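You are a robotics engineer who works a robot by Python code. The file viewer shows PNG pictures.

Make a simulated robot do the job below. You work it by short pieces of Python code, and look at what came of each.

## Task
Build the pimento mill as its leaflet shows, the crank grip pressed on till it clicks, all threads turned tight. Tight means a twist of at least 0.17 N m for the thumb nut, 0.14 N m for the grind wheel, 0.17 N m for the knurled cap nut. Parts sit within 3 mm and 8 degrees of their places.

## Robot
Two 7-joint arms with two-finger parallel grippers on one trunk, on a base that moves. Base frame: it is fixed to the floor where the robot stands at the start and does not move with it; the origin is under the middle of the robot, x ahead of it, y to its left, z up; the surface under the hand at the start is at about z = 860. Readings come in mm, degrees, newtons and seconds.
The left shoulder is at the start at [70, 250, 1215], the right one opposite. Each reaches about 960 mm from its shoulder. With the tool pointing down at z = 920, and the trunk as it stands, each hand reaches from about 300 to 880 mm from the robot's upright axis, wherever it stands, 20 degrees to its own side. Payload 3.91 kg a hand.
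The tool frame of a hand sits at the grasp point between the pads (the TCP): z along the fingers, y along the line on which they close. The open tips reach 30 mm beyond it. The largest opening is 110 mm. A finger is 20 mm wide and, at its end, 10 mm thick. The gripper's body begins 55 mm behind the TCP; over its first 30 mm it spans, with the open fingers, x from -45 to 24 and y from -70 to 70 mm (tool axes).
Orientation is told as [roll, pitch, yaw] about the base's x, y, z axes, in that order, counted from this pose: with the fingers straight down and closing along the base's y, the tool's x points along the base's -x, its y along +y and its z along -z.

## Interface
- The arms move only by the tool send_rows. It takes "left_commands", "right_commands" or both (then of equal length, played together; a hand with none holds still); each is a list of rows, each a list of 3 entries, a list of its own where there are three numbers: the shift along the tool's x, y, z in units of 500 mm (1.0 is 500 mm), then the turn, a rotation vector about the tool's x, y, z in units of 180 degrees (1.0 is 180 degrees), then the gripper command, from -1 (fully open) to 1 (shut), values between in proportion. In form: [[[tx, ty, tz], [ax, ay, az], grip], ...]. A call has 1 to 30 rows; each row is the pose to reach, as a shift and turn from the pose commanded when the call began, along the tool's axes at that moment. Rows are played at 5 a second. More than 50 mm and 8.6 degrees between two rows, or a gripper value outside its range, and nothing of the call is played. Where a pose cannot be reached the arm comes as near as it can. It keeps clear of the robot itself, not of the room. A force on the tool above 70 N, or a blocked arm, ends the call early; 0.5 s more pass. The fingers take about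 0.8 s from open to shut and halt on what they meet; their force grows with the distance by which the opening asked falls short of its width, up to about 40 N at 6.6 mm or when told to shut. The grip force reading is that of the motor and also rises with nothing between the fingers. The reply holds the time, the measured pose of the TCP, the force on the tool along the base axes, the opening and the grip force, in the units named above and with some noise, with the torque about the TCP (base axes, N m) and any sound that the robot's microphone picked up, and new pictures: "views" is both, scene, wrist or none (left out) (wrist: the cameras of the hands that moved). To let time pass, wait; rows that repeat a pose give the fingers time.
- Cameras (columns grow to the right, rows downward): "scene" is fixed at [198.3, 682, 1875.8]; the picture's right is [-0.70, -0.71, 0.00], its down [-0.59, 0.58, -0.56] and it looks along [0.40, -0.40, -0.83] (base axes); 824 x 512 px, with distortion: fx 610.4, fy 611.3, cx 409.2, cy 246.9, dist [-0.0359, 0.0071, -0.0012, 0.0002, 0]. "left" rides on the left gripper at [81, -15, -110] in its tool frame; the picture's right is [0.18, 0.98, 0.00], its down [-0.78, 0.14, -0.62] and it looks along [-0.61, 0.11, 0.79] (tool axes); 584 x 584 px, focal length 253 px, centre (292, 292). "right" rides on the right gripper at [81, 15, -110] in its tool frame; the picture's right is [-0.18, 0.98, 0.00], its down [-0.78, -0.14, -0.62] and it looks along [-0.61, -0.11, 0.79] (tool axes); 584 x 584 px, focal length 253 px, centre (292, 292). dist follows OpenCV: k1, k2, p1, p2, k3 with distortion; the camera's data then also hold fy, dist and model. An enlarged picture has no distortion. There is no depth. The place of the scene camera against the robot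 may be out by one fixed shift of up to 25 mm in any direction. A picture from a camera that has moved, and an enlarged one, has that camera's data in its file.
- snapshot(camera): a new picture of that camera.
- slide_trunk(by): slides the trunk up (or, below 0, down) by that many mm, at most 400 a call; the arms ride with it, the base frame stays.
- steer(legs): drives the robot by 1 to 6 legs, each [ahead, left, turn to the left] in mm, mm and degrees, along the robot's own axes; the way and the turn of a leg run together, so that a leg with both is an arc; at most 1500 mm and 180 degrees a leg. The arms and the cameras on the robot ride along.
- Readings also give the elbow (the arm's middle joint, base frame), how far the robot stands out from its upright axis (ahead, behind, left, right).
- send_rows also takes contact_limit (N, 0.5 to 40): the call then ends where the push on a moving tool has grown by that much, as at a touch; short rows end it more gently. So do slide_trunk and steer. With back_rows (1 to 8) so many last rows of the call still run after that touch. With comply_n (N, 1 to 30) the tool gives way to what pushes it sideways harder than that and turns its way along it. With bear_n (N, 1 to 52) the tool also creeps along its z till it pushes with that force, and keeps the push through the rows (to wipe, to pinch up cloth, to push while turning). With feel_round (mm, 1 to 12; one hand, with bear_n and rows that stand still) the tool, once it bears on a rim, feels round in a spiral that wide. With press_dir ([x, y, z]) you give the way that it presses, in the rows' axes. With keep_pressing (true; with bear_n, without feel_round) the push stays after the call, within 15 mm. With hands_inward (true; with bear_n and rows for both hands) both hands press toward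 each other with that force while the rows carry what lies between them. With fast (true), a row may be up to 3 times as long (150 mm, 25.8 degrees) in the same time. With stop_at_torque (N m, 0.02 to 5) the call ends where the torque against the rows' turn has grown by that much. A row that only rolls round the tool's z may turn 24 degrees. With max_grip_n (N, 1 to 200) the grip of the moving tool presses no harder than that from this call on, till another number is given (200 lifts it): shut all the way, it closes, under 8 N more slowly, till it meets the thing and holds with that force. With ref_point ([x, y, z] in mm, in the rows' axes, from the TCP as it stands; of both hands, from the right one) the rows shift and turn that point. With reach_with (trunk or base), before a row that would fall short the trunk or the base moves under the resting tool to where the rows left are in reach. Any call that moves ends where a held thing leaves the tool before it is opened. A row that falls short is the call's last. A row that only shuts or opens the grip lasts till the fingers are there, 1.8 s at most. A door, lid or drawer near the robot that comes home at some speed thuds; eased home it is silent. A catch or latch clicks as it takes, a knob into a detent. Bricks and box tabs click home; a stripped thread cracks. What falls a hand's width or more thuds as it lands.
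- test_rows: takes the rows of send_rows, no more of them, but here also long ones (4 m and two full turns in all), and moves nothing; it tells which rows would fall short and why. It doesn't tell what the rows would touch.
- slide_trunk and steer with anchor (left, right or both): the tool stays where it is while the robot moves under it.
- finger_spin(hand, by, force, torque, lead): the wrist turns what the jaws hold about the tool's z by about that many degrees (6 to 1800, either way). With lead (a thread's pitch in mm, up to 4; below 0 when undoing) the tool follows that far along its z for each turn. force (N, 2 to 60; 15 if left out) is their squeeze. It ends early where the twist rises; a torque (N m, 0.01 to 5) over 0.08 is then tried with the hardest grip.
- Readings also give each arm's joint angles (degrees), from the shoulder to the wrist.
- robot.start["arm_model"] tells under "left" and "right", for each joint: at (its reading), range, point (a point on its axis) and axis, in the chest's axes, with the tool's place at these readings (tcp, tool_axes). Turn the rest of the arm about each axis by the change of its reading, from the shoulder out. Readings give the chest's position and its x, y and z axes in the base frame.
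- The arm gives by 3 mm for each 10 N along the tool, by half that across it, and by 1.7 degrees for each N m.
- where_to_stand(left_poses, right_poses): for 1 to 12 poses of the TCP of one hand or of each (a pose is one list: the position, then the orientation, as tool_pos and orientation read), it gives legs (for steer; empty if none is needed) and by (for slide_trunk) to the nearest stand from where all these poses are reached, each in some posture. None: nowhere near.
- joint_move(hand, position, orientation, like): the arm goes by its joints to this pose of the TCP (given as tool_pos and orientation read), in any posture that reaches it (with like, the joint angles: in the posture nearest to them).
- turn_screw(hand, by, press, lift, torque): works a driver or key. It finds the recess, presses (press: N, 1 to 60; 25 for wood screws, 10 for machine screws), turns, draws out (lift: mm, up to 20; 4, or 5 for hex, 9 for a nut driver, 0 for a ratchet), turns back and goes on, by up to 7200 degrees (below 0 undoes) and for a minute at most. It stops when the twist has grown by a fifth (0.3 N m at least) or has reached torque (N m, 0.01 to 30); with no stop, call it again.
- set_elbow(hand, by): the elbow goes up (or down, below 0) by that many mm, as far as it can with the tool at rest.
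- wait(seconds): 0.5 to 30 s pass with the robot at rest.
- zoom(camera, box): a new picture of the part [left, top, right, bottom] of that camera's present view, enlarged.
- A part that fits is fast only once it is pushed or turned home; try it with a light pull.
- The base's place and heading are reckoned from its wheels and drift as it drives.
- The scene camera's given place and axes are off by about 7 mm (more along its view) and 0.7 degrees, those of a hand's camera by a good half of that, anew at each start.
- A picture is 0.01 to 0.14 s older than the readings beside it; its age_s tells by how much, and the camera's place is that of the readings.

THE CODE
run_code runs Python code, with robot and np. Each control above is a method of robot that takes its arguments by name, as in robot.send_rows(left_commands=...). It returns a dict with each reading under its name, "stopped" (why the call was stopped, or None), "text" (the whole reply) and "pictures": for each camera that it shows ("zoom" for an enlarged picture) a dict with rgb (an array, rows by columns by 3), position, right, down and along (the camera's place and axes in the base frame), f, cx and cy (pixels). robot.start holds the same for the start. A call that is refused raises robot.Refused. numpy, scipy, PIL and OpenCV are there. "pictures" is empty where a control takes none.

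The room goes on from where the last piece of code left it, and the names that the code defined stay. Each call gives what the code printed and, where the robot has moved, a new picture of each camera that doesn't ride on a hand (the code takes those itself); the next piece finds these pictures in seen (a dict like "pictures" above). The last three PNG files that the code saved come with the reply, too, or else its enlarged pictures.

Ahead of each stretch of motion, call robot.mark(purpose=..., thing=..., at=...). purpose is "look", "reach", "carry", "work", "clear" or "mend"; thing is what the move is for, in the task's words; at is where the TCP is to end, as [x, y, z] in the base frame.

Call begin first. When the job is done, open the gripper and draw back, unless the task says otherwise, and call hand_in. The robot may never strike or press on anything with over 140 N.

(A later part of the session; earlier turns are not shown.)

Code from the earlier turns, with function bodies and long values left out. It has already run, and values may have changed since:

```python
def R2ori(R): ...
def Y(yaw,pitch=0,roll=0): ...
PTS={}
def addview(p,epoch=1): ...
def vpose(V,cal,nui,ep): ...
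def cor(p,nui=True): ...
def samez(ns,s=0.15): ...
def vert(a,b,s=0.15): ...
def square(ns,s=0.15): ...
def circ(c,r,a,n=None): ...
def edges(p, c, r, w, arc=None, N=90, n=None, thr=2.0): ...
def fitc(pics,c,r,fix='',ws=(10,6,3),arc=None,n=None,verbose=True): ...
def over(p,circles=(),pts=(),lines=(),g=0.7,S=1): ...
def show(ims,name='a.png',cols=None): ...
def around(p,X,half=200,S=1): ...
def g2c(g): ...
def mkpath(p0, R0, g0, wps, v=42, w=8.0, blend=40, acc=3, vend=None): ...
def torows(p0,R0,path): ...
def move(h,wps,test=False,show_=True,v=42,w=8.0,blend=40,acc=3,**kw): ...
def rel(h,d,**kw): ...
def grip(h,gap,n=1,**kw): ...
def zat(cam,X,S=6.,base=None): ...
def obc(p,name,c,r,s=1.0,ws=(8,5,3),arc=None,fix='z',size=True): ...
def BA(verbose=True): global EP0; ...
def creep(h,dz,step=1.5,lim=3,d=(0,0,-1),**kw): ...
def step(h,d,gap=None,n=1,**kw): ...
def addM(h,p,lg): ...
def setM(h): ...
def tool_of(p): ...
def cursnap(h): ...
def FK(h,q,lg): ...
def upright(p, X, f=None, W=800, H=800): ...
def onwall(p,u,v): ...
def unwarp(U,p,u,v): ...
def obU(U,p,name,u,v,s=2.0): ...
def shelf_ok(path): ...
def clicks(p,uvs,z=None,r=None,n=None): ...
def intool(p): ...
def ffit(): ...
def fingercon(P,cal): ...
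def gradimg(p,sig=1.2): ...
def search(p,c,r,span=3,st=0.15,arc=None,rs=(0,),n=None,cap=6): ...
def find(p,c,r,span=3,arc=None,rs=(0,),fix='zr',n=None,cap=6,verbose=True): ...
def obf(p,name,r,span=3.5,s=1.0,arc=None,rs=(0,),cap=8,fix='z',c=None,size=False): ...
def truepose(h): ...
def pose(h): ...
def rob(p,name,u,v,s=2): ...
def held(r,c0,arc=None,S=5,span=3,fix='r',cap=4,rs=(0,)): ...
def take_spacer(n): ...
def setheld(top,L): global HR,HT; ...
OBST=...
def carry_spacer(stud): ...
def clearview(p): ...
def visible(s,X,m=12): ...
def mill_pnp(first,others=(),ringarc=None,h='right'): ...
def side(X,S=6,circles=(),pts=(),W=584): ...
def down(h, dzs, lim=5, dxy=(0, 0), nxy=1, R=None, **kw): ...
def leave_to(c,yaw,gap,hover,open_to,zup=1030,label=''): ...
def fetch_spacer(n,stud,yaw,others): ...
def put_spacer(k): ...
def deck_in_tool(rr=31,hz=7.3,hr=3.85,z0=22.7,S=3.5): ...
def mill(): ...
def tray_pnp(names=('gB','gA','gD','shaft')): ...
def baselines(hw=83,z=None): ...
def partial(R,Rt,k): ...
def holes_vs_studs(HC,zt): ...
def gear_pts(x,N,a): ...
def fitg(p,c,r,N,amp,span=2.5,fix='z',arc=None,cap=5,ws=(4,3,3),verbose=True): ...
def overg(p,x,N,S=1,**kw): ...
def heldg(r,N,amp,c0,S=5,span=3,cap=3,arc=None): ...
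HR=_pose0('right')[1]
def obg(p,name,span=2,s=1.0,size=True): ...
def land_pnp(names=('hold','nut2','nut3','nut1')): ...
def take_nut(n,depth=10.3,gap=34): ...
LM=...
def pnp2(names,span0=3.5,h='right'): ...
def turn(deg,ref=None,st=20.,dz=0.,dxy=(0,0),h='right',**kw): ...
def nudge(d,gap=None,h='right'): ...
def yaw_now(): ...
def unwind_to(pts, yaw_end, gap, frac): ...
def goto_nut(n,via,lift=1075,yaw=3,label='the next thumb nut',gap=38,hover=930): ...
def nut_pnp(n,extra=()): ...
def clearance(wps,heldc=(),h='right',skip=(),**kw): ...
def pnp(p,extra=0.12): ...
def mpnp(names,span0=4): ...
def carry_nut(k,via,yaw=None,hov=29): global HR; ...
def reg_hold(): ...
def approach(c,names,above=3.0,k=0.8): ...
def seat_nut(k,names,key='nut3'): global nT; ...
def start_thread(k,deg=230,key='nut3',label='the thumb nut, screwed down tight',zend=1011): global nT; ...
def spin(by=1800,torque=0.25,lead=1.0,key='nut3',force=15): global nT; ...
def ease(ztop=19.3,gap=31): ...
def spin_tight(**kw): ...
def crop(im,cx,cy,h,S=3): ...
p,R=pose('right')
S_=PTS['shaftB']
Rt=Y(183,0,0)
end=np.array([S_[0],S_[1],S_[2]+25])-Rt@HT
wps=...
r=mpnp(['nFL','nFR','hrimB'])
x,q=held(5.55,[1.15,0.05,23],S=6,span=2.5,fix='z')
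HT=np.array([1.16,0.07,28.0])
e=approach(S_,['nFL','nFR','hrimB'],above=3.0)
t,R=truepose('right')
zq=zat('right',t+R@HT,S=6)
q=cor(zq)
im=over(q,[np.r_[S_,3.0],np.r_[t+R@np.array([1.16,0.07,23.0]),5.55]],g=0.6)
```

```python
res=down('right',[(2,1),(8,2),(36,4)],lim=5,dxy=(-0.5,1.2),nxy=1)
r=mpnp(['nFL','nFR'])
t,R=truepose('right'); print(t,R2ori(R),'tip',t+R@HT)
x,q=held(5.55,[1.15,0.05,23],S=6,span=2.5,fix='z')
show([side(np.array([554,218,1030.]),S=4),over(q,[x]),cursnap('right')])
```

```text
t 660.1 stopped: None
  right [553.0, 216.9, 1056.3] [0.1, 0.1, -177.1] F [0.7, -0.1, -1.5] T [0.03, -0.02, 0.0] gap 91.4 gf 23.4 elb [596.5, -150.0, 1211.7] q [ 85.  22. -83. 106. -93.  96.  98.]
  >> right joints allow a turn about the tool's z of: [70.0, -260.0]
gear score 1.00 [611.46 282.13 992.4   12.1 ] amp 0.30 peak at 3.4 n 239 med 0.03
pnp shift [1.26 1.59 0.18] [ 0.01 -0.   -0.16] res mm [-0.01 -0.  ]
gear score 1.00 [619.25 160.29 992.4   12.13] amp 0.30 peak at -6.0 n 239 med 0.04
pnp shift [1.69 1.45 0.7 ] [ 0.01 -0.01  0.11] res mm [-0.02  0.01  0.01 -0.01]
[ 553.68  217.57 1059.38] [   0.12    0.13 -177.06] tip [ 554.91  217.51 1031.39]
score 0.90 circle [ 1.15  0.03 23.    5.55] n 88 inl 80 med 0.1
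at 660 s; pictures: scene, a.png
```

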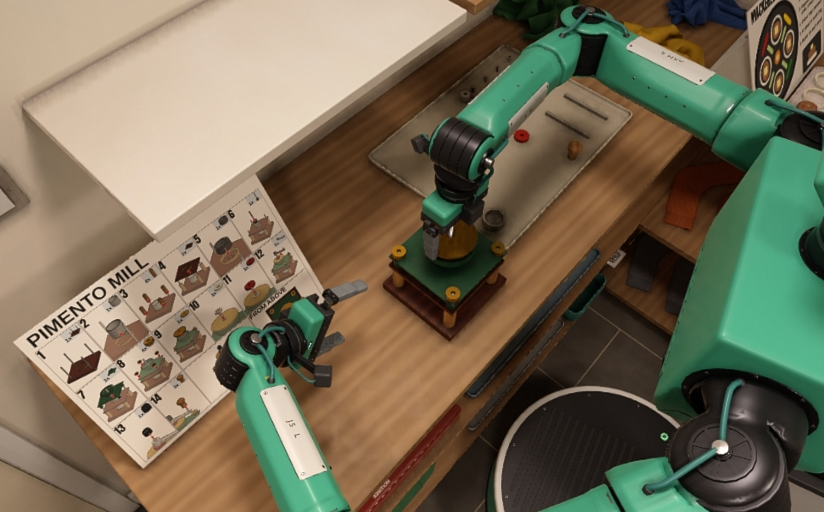

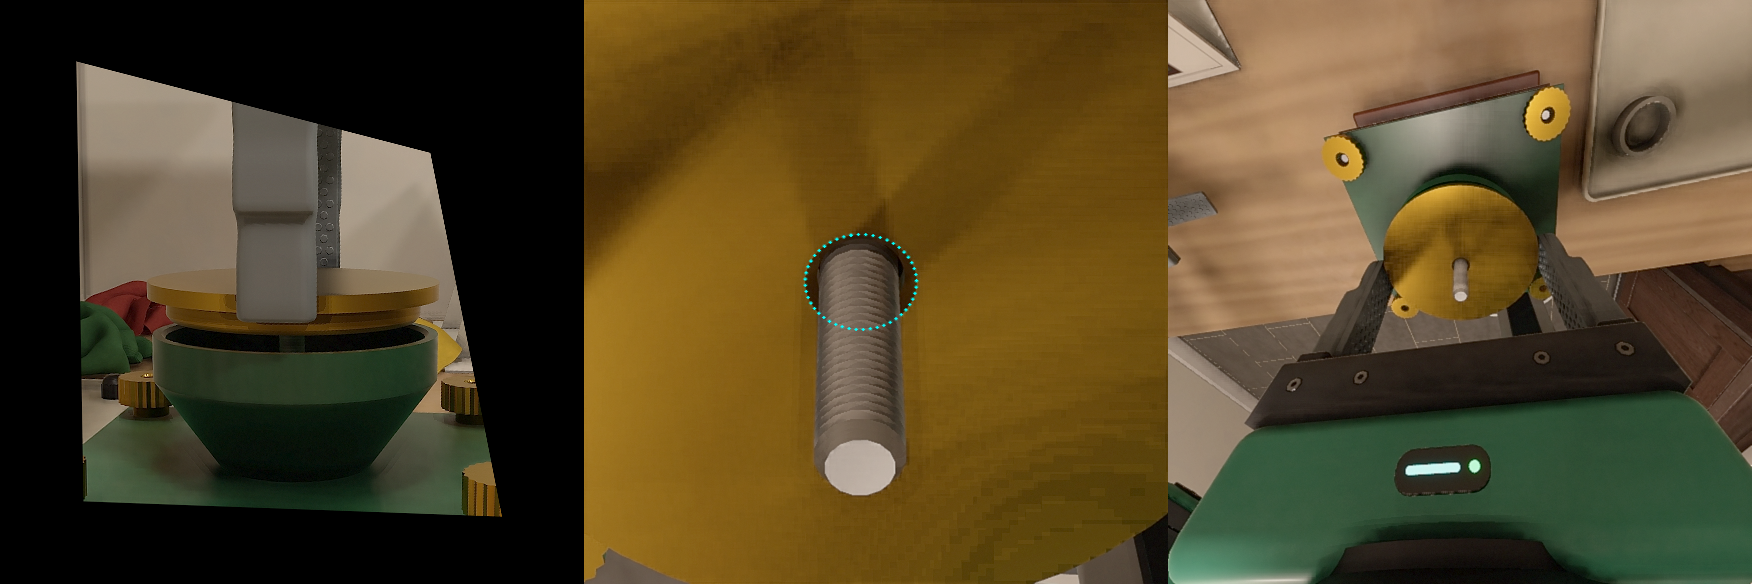

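```python
res=down('right',[(3,1.5),(14,1.2)],lim=5,dxy=(-0.8,0.7),nxy=1)
r=mpnp(['nFL','nFR'])
t,R=truepose('right'); print(t,R2ori(R),'tip',t+R@HT)
x,q=held(5.55,[1.15,0.05,23],S=6,span=2.5,fix='z')
show([side(np.array([554,218,1025.]),S=4),over(q,[x]),cursnap('right')])
```

```text
t 663.2 stopped: stopped in row 12 (right hand): the force on the tool changed by as much as was asked; the commanded pose now lies on the row's line, as far along as the tool got
  right [552.4, 217.1, 1045.1] [-0.3, 0.1, -177.3] F [0.1, 0.4, -0.4] T [-0.03, -0.05, 0.0] gap 91.4 gf 23.4 elb [591.4, -154.5, 1204.3] q [ 84.  23. -84. 106. -94.  95.  98.]
  >> right joints allow a turn about the tool's z of: [80.0, -270.0]
  >> stopped in row 12 (right hand): the force on the tool changed by as much as was asked; the commanded pose now lies on the row's line, as far along as the tool got
gear score 0.95 [610.78 282.53 992.4   12.14] amp 0.30 peak at 3.4 n 239 med 0.05
pnp shift [1.86 1.2  0.12] [ 0.   -0.01 -0.21] res mm [-0.01 -0.01]
gear score 0.98 [619.28 160.04 992.4   12.13] amp 0.31 peak at -6.0 n 239 med 0.44
pnp shift [2.24 1.21 0.29] [ 0.01 -0.01  0.06] res mm [-0.01  0.    0.   -0.01]
[ 553.1   217.64 1048.05] [  -0.36    0.03 -177.14] tip [ 554.27  217.81 1020.05]
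score 0.88 circle [ 1.15  0.03 23.    5.57] n 89 inl 75 med 0.13
at 663 s; pictures: scene, a.png
```

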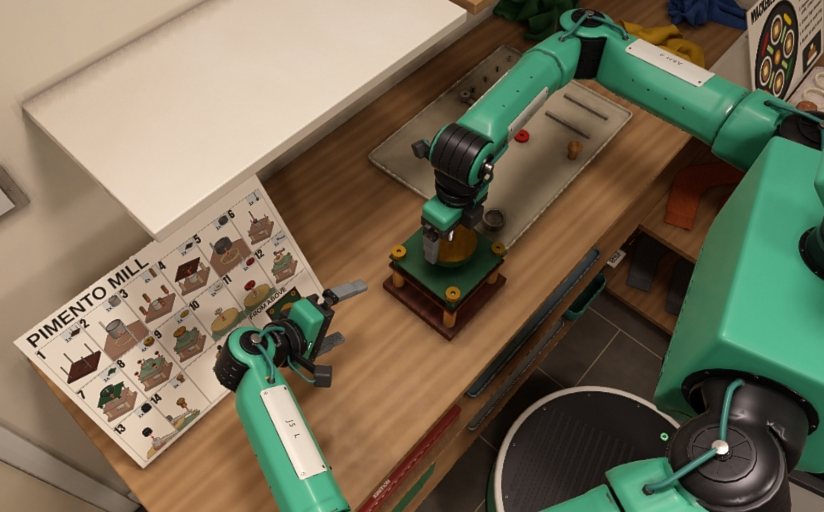

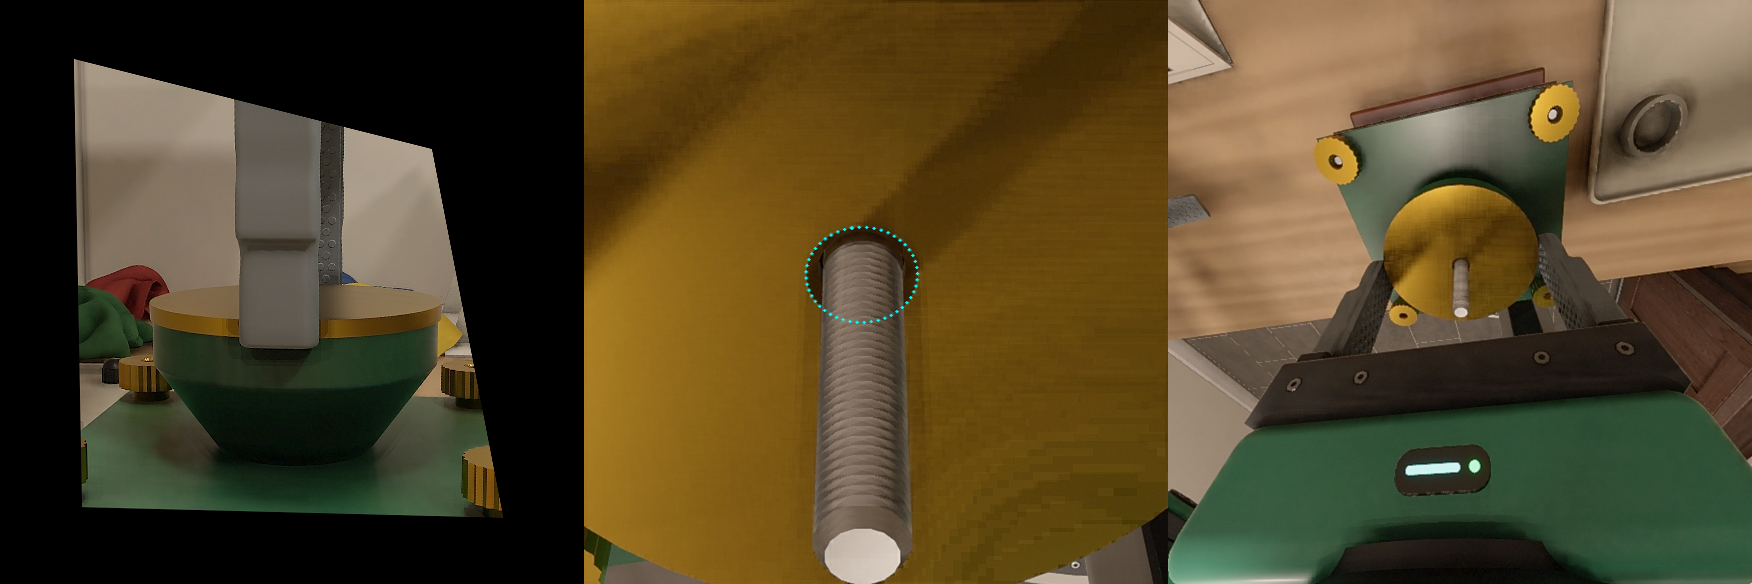

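```python
robot.mark(purpose='clear',thing='the brass lid',at=[553.0,217.6,1048.0])
res=grip('right',103)
r=mpnp(['nFL','nFR'])
zl=zat('right',np.array([554,218,1024.7]),S=1.6)
xl=find(cor(zl),np.array([554,218,1024.7]),46,span=2,fix='z')
zs=zat('right',np.array([554.3,218,1064.9]),S=6)
xs=find(cor(zs),np.array([554.3,218,1064.9]),3,span=3,fix='z')
show([over(cor(zl),[xl]),over(cor(zs),[xs]),side(np.array([554,218,1030.]),S=4)])
```

```text
t 663.7 stopped: None
  right [551.6, 216.3, 1046.3] [0.2, 0.4, -177.2] F [-0.1, 0.4, -0.4] T [0.0, 0.03, 0.0] gap 103.5 gf 0.1 elb [593.9, -150.8, 1203.3] q [ 84.  22. -84. 107. -94.  96.  98.]
  >> right joints allow a turn about the tool's z of: [80.0, -270.0]
gear score 0.98 [612.81 282.69 992.4   12.14] amp 0.30 peak at 3.3 n 239 med 0.04
pnp shift [0.08 1.09 0.17] [ 0.   -0.   -0.03] res mm [-0.01  0.  ]
gear score 0.98 [619.53 159.87 992.4   12.16] amp 0.30 peak at -5.9 n 239 med 0.05
pnp shift [0.28 1.16 0.11] [ 0.01 -0.    0.12] res mm [-0.  0. -0. -0.]
score 0.99 circle [ 554.1   217.57 1024.7    45.92] n 89 inl 88 med 0.17
score 1.00 circle [ 552.82  217.73 1064.9     3.02] n 89 inl 89 med 0.16
at 664 s; pictures: scene, a.png
```

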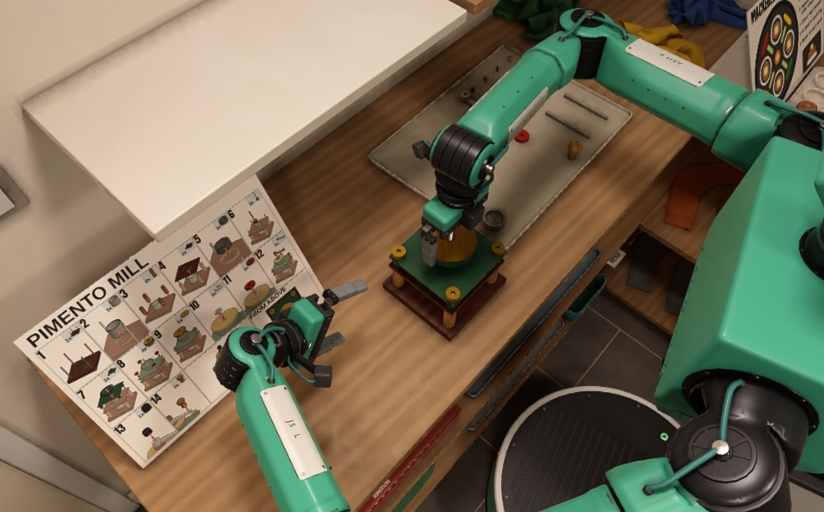

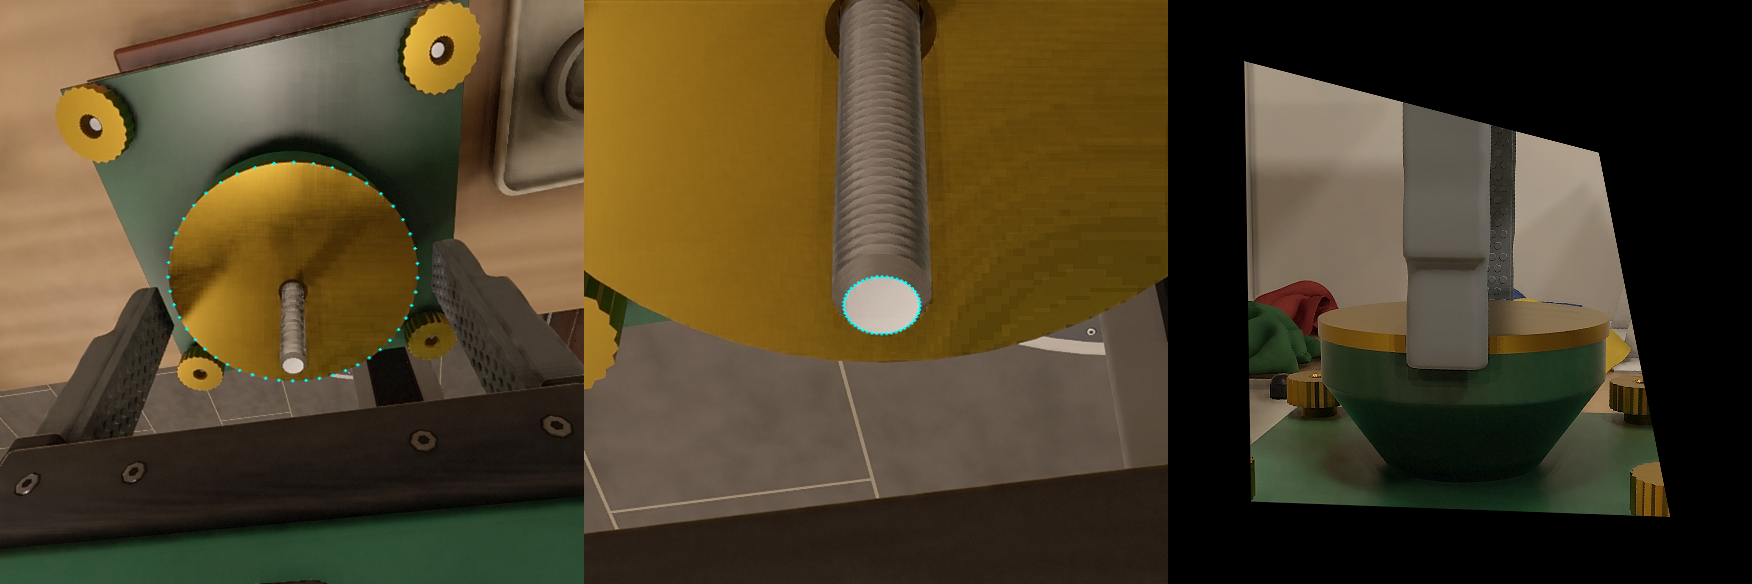

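```python
PTS['lidB']=np.array([554.1,217.6,1024.7]); LM['lidB']=(45.95,1.7,3)
PTS['shaftB']=np.array([553.6,217.8,1065.7])
OBST['hopB']=(554.1,217.8,46,1025); OBST['shaftB']=(554,218,4,1066)
p,R=pose('right'); W=PTS['wash']
wps=[(np.array([p[0],p[1],1112.]),R,103),
     (np.array([610,90,1092.]),Rt,80),
     (np.array([660,-10,1022.]),Rt,55),
     (np.array([725,-180,990.]),Rt,40),
     (np.array([W[0],W[1],927.]),Rt,40)]
print(clearance(wps,blend=25))
robot.mark(purpose='reach',thing='the white washer',at=[float(W[0]),float(W[1]),897.5])
res=move('right',wps,blend=25)
r=mpnp(['wash'])
t,R=truepose('right'); print(t,R2ori(R))
x,q=held(12,R.T@(W-t),S=6,span=3,fix='r')
show([cursnap('right'),over(q,[x]),over(cor(zat('right',np.array([826,-372,885.]),S=5)),g=0.5)])
```

```text
clear: {'mill': 43, 'shaftB': 9, 'hopB': 5} shelf []
5.1034251191965865
t 668.8 stopped: None
  right [771.7, -380.0, 922.8] [-0.2, -0.1, -176.8] F [0.4, 0.1, -1.0] T [0.04, 0.01, 0.04] gap 40.6 gf 0.0 elb [418.5, -462.5, 1198.4] q [ 69.  75. -81.  75. -92.  77.  13.]
  >> right joints allow a turn about the tool's z of: [150.0, -180.0]
score 0.96 circle [ 773.58 -378.95  869.75   12.06] n 89 inl 88 med 0.08
pnp shift [ 0.75 -1.04 -0.15] [-0.  -0.   0.1] res mm [ 0.01 -0.01]
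[ 772.96 -380.3   924.95] [  -0.25   -0.02 -176.73]
score 0.97 circle [ 1.79  0.22 54.55 12.  ] n 89 inl 88 med 0.07
at 669 s; pictures: scene, a.png
```

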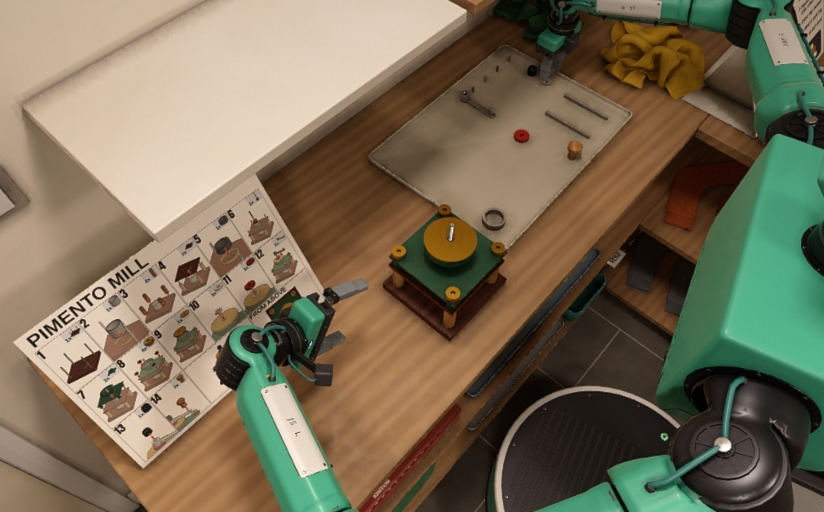

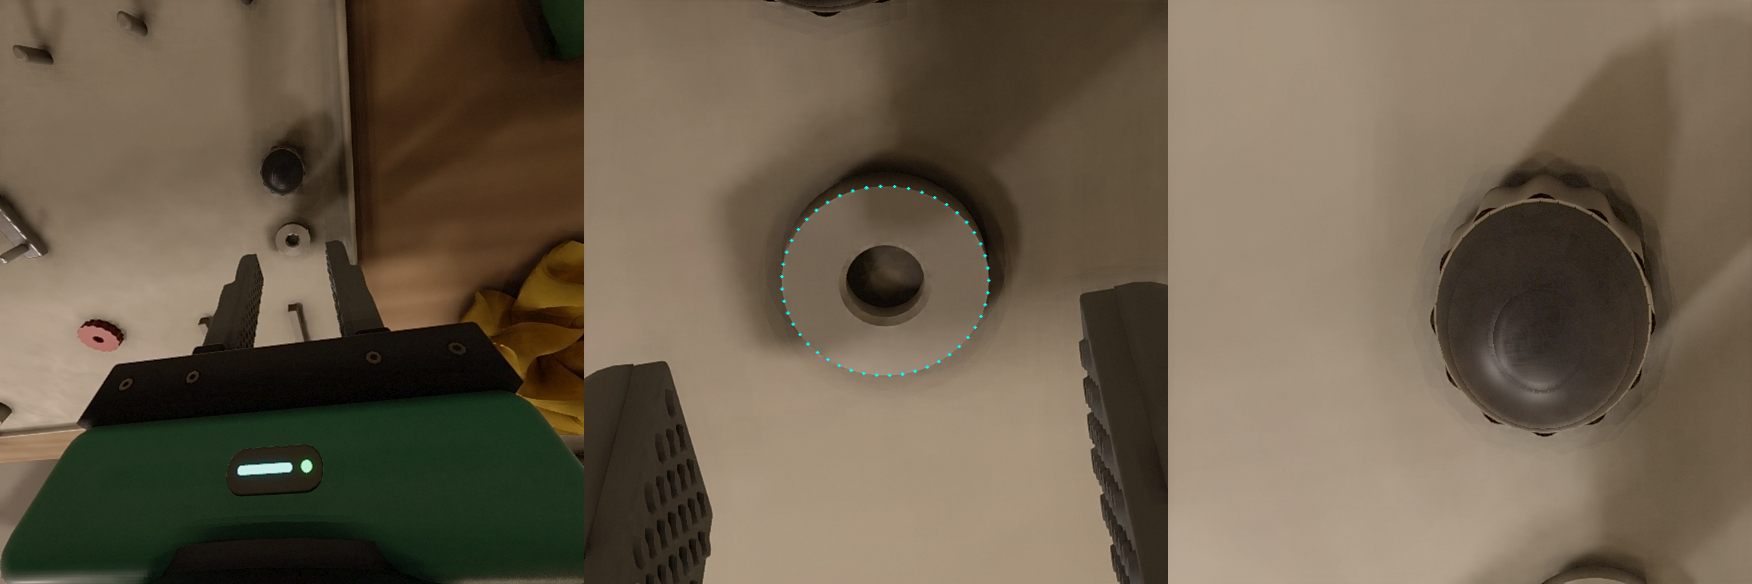

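```python
CAPV1=zat('right',np.array([826,-374,885.]),S=6)
A=over(q,[np.r_[x[:3],12],np.r_[x[:3]+[0,0,3],12],np.r_[x[:3]+[0,0,4],12]],g=0.5)
d=R@(np.array(x[:3])-[0,0,31.0])
p,R0_=pose('right')
res=move('right',[(p+d,Rt,34)],v=14,acc=6,blend=0)
x,q=held(12,[0,0,31],S=6,span=3,fix='r')
B=over(q,[np.r_[x[:3],12],np.r_[x[:3]+[0,0,3],12]],g=0.5)
show([crop(A,300,260,146,2),B,crop(side(W,S=6),292,292,97)])
```

```text
t 670.6 stopped: None
  right [774.4, -379.1, 898.2] [-0.1, -0.3, -177.5] F [0.1, 0.2, 0.6] T [0.01, 0.01, 0.01] gap 34.5 gf 0.0 elb [425.1, -457.9, 1189.5] q [ 67.  74. -82.  73. -92.  75.  13.]
  >> right joints allow a turn about the tool's z of: [150.0, -180.0]
score 0.91 circle [-0.41  0.96 30.87 12.  ] n 87 inl 84 med 0.16
at 671 s; pictures: scene, a.png
```

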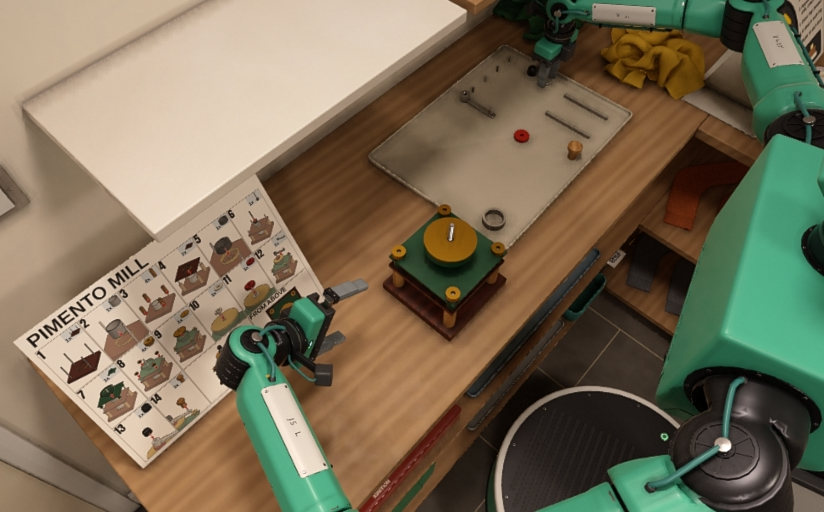

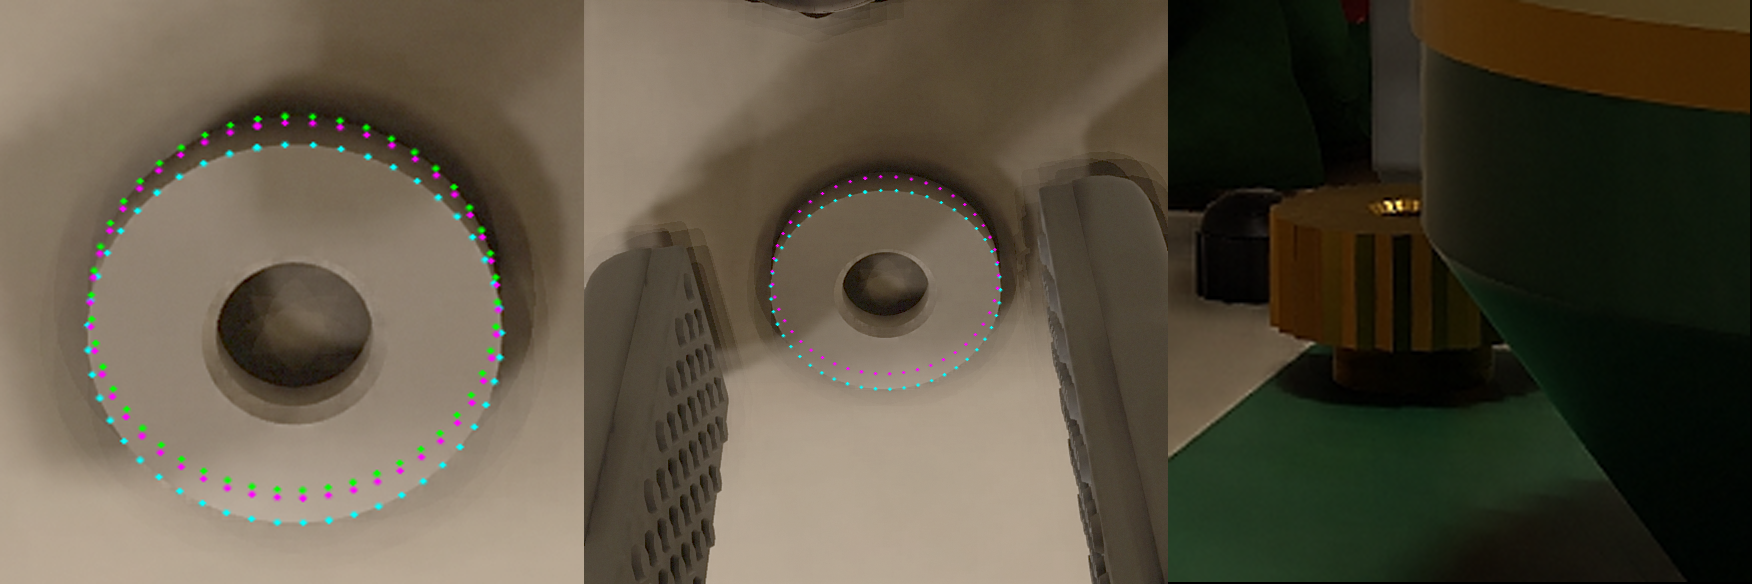

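```python
t,R=truepose('right')
d=R@np.array([x[0],x[1],0])
res=down('right',[(4.2,1.0)],lim=3,dxy=(d[0]*0.8,d[1]*0.8),nxy=1)
x,q=held(12,[0,0,27],S=6,span=3,fix='r')
if x[2]<27.6:
    res=grip('right',18)
    x,q=held(12,[0,0,27],S=6,span=3,fix='r')
show([over(q,[x])])
```

```text
t 671.9 stopped: None
  right [775.0, -380.2, 893.3] [-0.1, -0.3, -177.5] F [0.3, 0.2, 0.1] T [0.0, -0.01, -0.01] gap 34.5 gf 0.1 elb [425.1, -458.0, 1188.1] q [ 66.  73. -82.  72. -92.  74.  13.]
  >> right joints allow a turn about the tool's z of: [150.0, -180.0]
score 0.86 circle [-0.66 -0.35 26.5  12.  ] n 88 inl 85 med 0.16
t 672.7 stopped: None
  right [774.9, -380.5, 893.3] [-0.1, -0.4, -177.4] F [-1.4, -0.2, 1.9] T [-0.04, 0.0, -0.01] gap 22.3 gf 23.3 elb [425.1, -458.0, 1188.1] q [ 66.  73. -82.  72. -92.  74.  13.]
  >> right joints allow a turn about the tool's z of: [150.0, -180.0]
score 0.64 circle [ 0.2   0.19 27.42 12.  ] n 68 inl 51 med 0.33
at 673 s; pictures: scene, a.png
```

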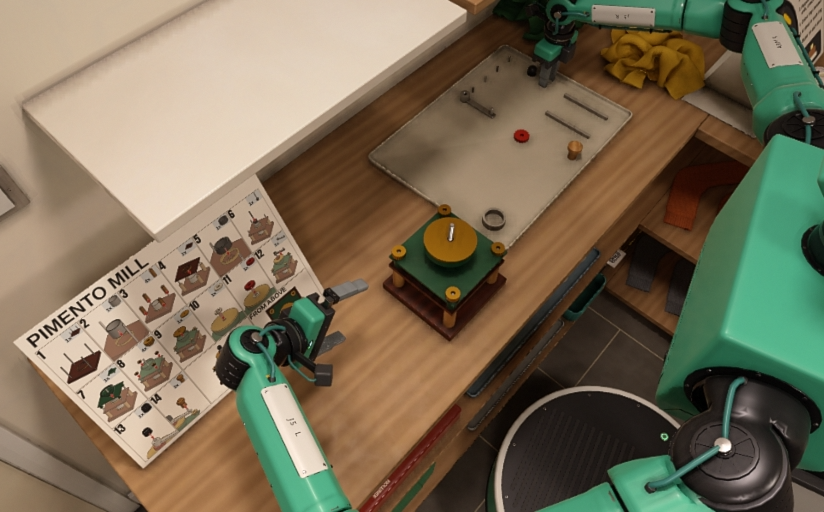

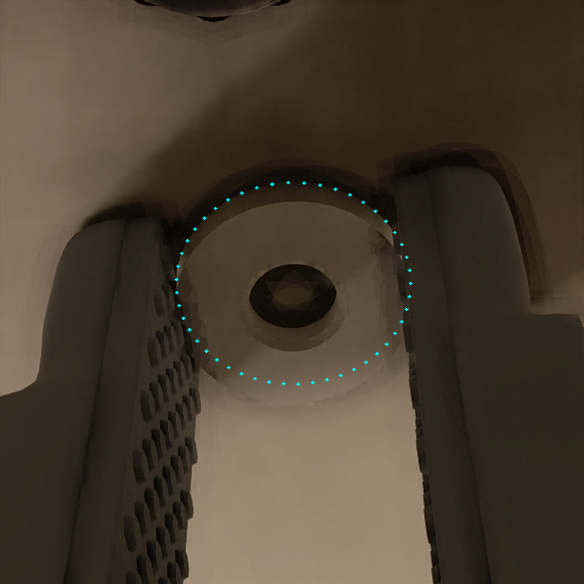

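```python
x=fitc([q],np.array([-1.2,0.0,26.0]),12,fix='r',ws=(5,3,2))
xh=fitc([q],x[:3],5.3,fix='z',ws=(4,3,2))
show([over(q,[x,xh],g=0.45)])
```

```text
circle [-0.89  0.06 25.6  12.  ] n 80 inl 55 med 0.69
circle [-1.12 -0.18 25.6   5.25] n 85 inl 65 med 0.49
at 673 s; pictures: a.png
```

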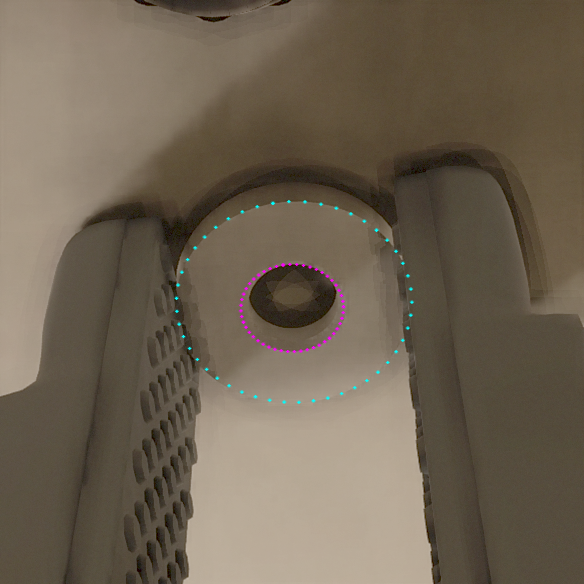

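```python
setheld(np.array([-1.1,0.0,26.0]),4.0)
p,R=pose('right'); S_=PTS['shaftB']
end=np.array([S_[0],S_[1],S_[2]+20])-Rt@HT
wps=[(p+[0,0,45],R,18),
     (np.array([725,-180,995.]),Rt,18),
     (np.array([655,-10,1022.]),Rt,18),
     (np.array([605,95,1105.]),Rt,18),
     (end,Rt,18)]
print(clearance(wps,blend=35))
robot.mark(purpose='carry',thing='the white washer, down the shaft onto the lid',at=[float(S_[0]),float(S_[1]),1055.0])
res=move('right',wps,blend=35,v=42)
r=mpnp(['nFL','nFR','lidB'])
t,R=truepose('right'); print(t,R2ori(R),'tip',t+R@HT)
x,q=held(12,[-1.1,0,26],S=6,span=1.2,fix='r')
xh=fitc([q],x[:3],5.3,fix='z',ws=(4,3,2))
zs=zat('right',S_,S=6)
xs=find(cor(zs),S_,3,span=3,fix='z')
show([over(q,[x,xh]),over(cor(zs),[xs]),side(S_+[0,0,8],S=6)],cols=3)
```

```text
held tip [-1.07  0.01 30.  ] [  -0.11   -0.38 -177.4 ]
clear: {'shaftB': 18} shelf []
17.63806322109627
t 677.9 stopped: None
  right [551.8, 216.5, 1112.1] [0.1, 0.0, -177.0] F [-0.5, 0.1, -0.6] T [0.01, 0.01, 0.02] gap 22.2 gf 23.6 elb [597.0, -142.0, 1233.7] q [ 89.  21. -79. 105. -88. 101.  98.]
  >> right joints allow a turn about the tool's z of: [70.0, -260.0]
gear score 1.00 [613.07 283.07 992.4   12.16] amp 0.30 peak at 3.3 n 239 med 0.01
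pnp shift [-0.15  0.76  0.09] [ 0.    0.   -0.01] res mm [-0.  0.]
gear score 1.00 [619.53 160.08 992.4   12.16] amp 0.30 peak at -5.9 n 239 med 0.03
pnp shift [0.07 0.72 0.35] [0.   0.   0.14] res mm [-0.01  0.01  0.01 -0.01]
score 0.90 circle [ 554.05  217.57 1024.7    46.05] n 77 inl 74 med 0.11
pnp shift [0.07 0.73 0.33] [0.   0.   0.14] res mm [-0.01  0.02  0.01 -0.   -0.03 -0.03]
[ 553.45  219.13 1114.73] [   0.1    -0.01 -176.83] tip [ 552.38  219.01 1084.73]
score 0.88 circle [-0.96 -0.11 25.59 12.  ] n 89 inl 64 med 0.78
circle [-1.07 -0.18 25.59  5.26] n 88 inl 67 med 0.33
score 0.57 circle [ 553.75  217.59 1065.7     2.95] n 53 inl 46 med 0.14
at 678 s; pictures: scene, a.png
```

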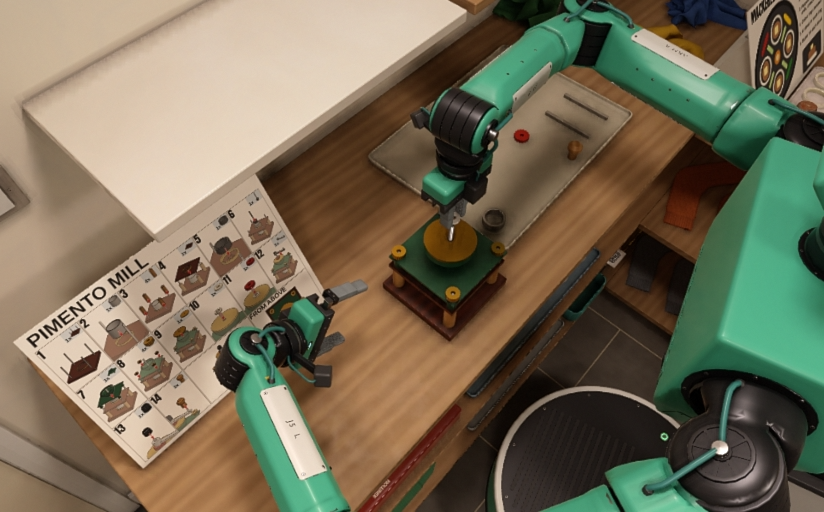

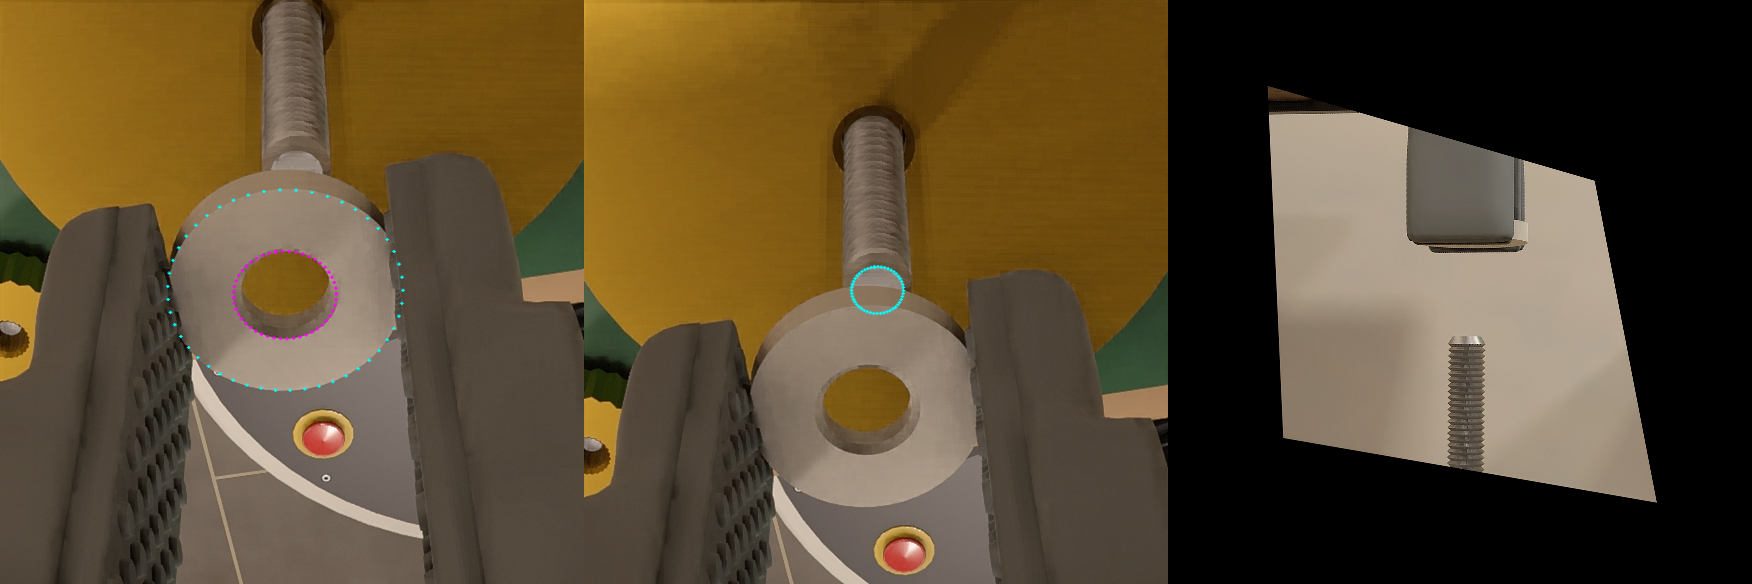

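```python
HT=np.array([-1.05,-0.12,29.7]); PTS['shaftB']=S_=np.array([553.7,217.65,1065.7])
e=approach(S_,['nFL','nFR','lidB'],above=3.0)
t,R=truepose('right'); print(t,R2ori(R),'tip',t+R@HT,e)
zq=zat('right',t+R@HT,S=6)
im=over(cor(zq),[np.r_[S_,3.0],np.r_[t+R@np.array([-1.05,-0.15,25.6]),5.25]],g=0.7)
show([side(S_+[0,0,0],S=6),crop(im,292,292,146,2)])
```

```text
t 679.0 stopped: None
  right [554.1, 215.7, 1094.5] [0.1, -0.1, -177.0] F [0.4, -1.2, -0.2] T [0.01, -0.01, 0.0] gap 22.2 gf 23.8 elb [596.8, -146.6, 1230.0] q [ 89.  22. -80. 106. -89.  99.  97.]
  >> right joints allow a turn about the tool's z of: [70.0, -260.0]
gear score 0.99 [612.28 283.48 992.4   12.11] amp 0.30 peak at 3.3 n 239 med 0.04
pnp shift [0.54 0.36 0.03] [ 0.   -0.   -0.06] res mm [-0. -0.]
gear score 1.00 [619.29 160.45 992.4   12.12] amp 0.31 peak at -6.0 n 239 med 0.02
pnp shift [0.97 0.13 0.88] [ 0.   -0.    0.18] res mm [-0.02  0.01  0.02 -0.01]
score 0.91 circle [ 554.06  217.62 1024.7    45.99] n 79 inl 74 med 0.11
pnp shift [0.97 0.12 0.87] [ 0.   -0.    0.19] res mm [-0.03  0.02  0.02 -0.    0.02 -0.03]
to go [-0.24  0.69 -2.26] [   0.16    0.05 -176.8 ]
[ 554.97  216.97 1097.66] [   0.16    0.05 -176.8 ] tip [ 553.94  216.96 1067.96] [-0.24  0.69 -2.26]
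at 679 s; pictures: scene, a.png
```

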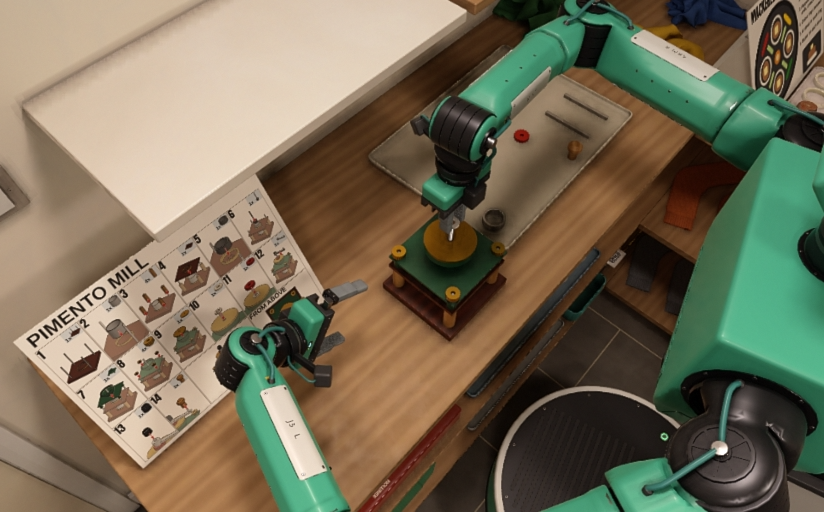

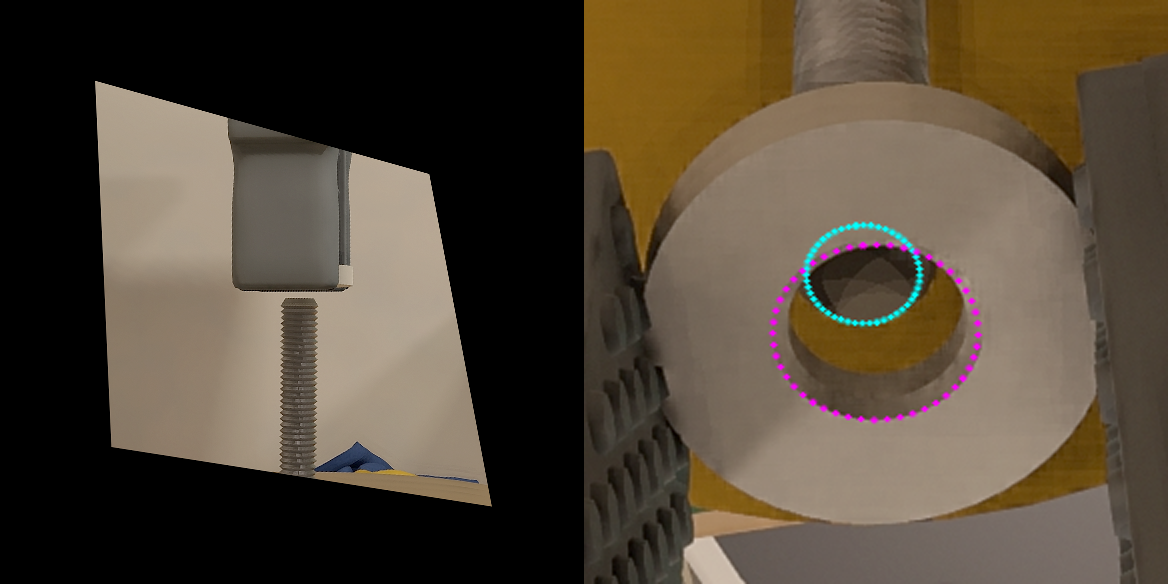

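```python
res=down('right',[(2,1),(8,2),(38,4),(45.5,1.2)],lim=4,dxy=(-0.1,0.6),nxy=1)
r=mpnp(['nFL','nFR','lidB'])
t,R=truepose('right'); print(t,R2ori(R),'tip',t+R@HT)
zq=zat('right',t+R@HT,S=4)
show([side(np.array([554,218,1032.]),S=6),zq])
```

```text
t 683.7 stopped: stopped in row 20 (right hand): the force on the tool changed by as much as was asked; the commanded pose now lies on the row's line, as far along as the tool got
  right [553.8, 217.4, 1052.1] [0.2, -0.1, -177.0] F [0.1, 0.3, 0.0] T [-0.03, -0.01, 0.01] gap 22.2 gf 23.3 elb [597.4, -150.0, 1207.8] q [ 85.  22. -83. 106. -93.  96.  97.]
  >> right joints allow a turn about the tool's z of: [80.0, -260.0]
  >> stopped in row 20 (right hand): the force on the tool changed by as much as was asked; the commanded pose now lies on the row's line, as far along as the tool got
gear score 0.99 [612.39 283.41 992.4   12.16] amp 0.31 peak at 3.3 n 239 med 0.05
pnp shift [0.45 0.43 0.04] [ 0.   -0.   -0.06] res mm [-0. -0.]
gear score 0.99 [619.59 159.85 992.4   12.16] amp 0.30 peak at -5.9 n 239 med 0.04
pnp shift [ 0.61  0.52 -0.04] [ 0.   -0.    0.07] res mm [-0.  0. -0. -0.]
score 0.86 circle [ 555.01  217.88 1024.7    45.9 ] n 78 inl 77 med 0.18
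pnp shift [0.59 0.45 0.19] [ 0.01 -0.    0.09] res mm [ 0.03 -0.1  -0.11 -0.03  0.31  0.61]
[ 555.55  218.11 1054.92] [   0.12    0.03 -176.82] tip [ 554.51  218.11 1025.22]
at 684 s; pictures: scene, a.png
```

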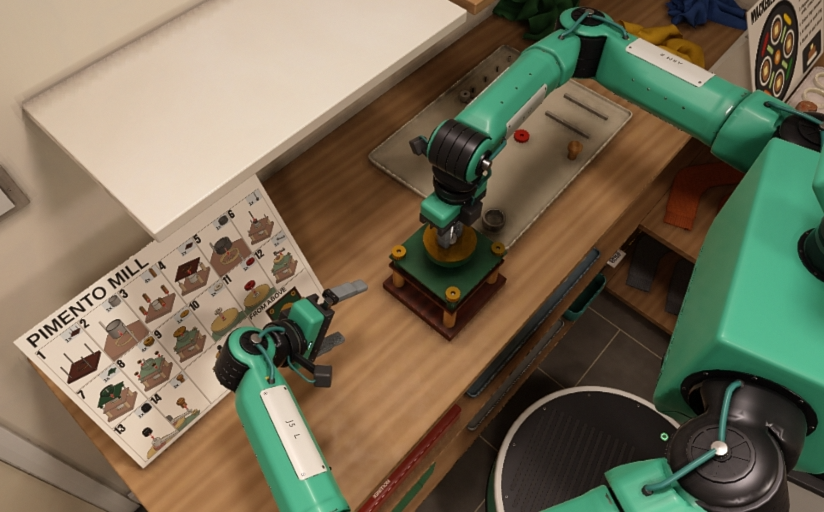

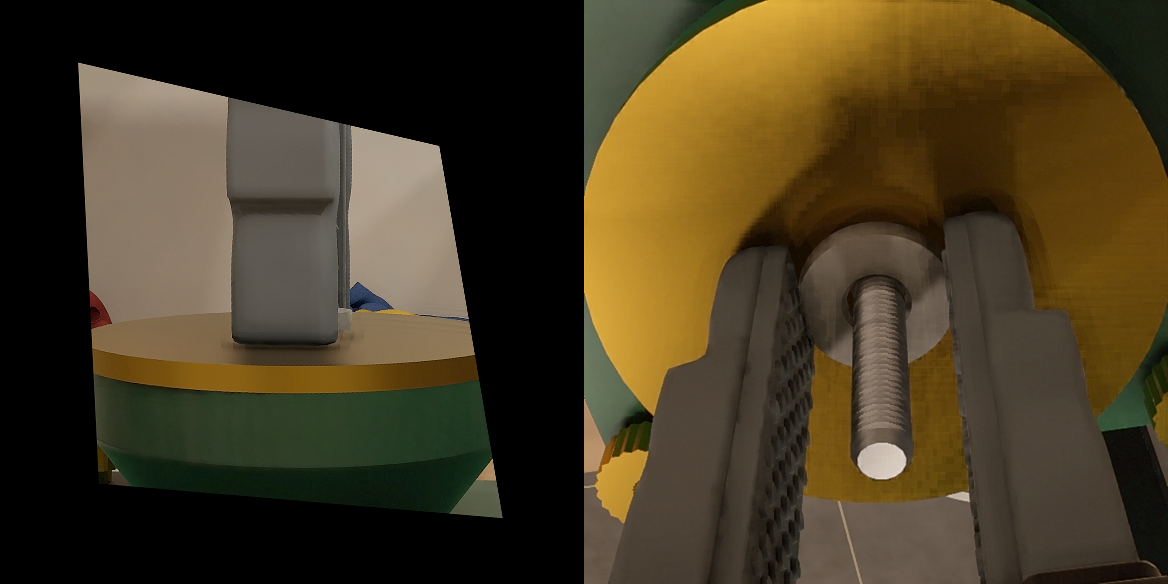

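```python
robot.mark(purpose='clear',thing='the white washer',at=[555.0,218.0,1112.0])
res=grip('right',40)
r=mpnp(['nFL','nFR'])
zl=zat('right',PTS['lidB'],S=1.6)
xl=find(cor(zl),PTS['lidB'],46,span=2,fix='z')
zs=zat('right',S_,S=6)
xs=find(cor(zs),S_,3,span=3,fix='z')
zw=zat('right',np.array([554.5,218,1028.7]),S=6)
xw=find(cor(zw),np.array([554.5,218,1028.7]),12,span=1.5,fix='z')
PTS['lidB']=xl[:3].copy(); PTS['shaftB']=S_=xs[:3].copy()
ims=[over(cor(zl),[xl]),over(cor(zs),[xs]),over(cor(zw),[xw])]
p,R=pose('right'); W=PTS['red']
wps=[(np.array([p[0],p[1],1112.]),R,42),
     (np.array([610,90,1092.]),Rt,46),
     (np.array([655,-10,1022.]),Rt,50),
     (np.array([685,-130,980.]),Rt,50),
     (np.array([W[0],W[1],928.]),Rt,50)]
print(clearance(wps,blend=18))
robot.mark(purpose='reach',thing='the red grind wheel',at=[float(W[0]),float(W[1]),898.0])
res=move('right',wps,blend=18)
t,R=truepose('right'); print(t,R2ori(R))
x,q=heldg(17.25,16,0.67,R.T@(W-t),S=6,span=4)
print(t+R@x[:3])
show(ims+[cursnap('right'),overg(q,x,16),side(np.array([554,218,1040.]),S=6)],cols=3)
```

```text
t 684.2 stopped: None
  right [555.6, 217.9, 1051.5] [0.2, -0.1, -176.9] F [-0.4, 0.6, -0.4] T [0.01, 0.02, 0.03] gap 40.1 gf 0.0 elb [597.4, -150.0, 1207.8] q [ 85.  22. -83. 106. -93.  96.  97.]
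  >> right joints allow a turn about the tool's z of: [80.0, -260.0]
gear score 0.98 [612.91 283.48 992.4   12.16] amp 0.30 peak at 3.3 n 239 med 0.06
pnp shift [0.01 0.37 0.06] [ 0.    0.   -0.01] res mm [-0.  0.]
gear score 0.98 [619.35 159.79 992.4   12.17] amp 0.30 peak at -6.0 n 239 med 0.06
pnp shift [ 0.29  0.54 -0.1 ] [ 0.   -0.    0.22] res mm [ 0.    0.01 -0.   -0.01]
score 0.83 circle [ 555.03  218.3  1024.7    45.95] n 78 inl 75 med 0.17
score 1.00 circle [ 554.62  218.   1065.7     3.01] n 89 inl 89 med 0.14
score 0.93 circle [ 555.34  218.34 1028.7    12.01] n 89 inl 86 med 0.12
clear: {'shaftB': 11, 'hopB': 2} shelf []
1.8243882637887054
t 688.6 stopped: None
  right [698.3, -192.0, 926.4] [-0.1, 0.2, -177.0] F [0.5, 0.9, 0.0] T [-0.02, 0.02, 0.0] gap 49.1 gf 0.1 elb [437.8, -451.2, 1193.7] q [ 73.  72. -86. 102. -98.  79.  45.]
  >> right joints allow a turn about the tool's z of: [120.0, -210.0]
[ 697.32 -191.25  926.55] [  -0.09    0.05 -177.03]
gear score 0.85 [ 1.56 -0.62 52.78 17.25] amp 0.66 peak at -1.4 n 239 med 0.03
[ 698.89 -190.46  873.77]
at 689 s; pictures: scene, a.png
```

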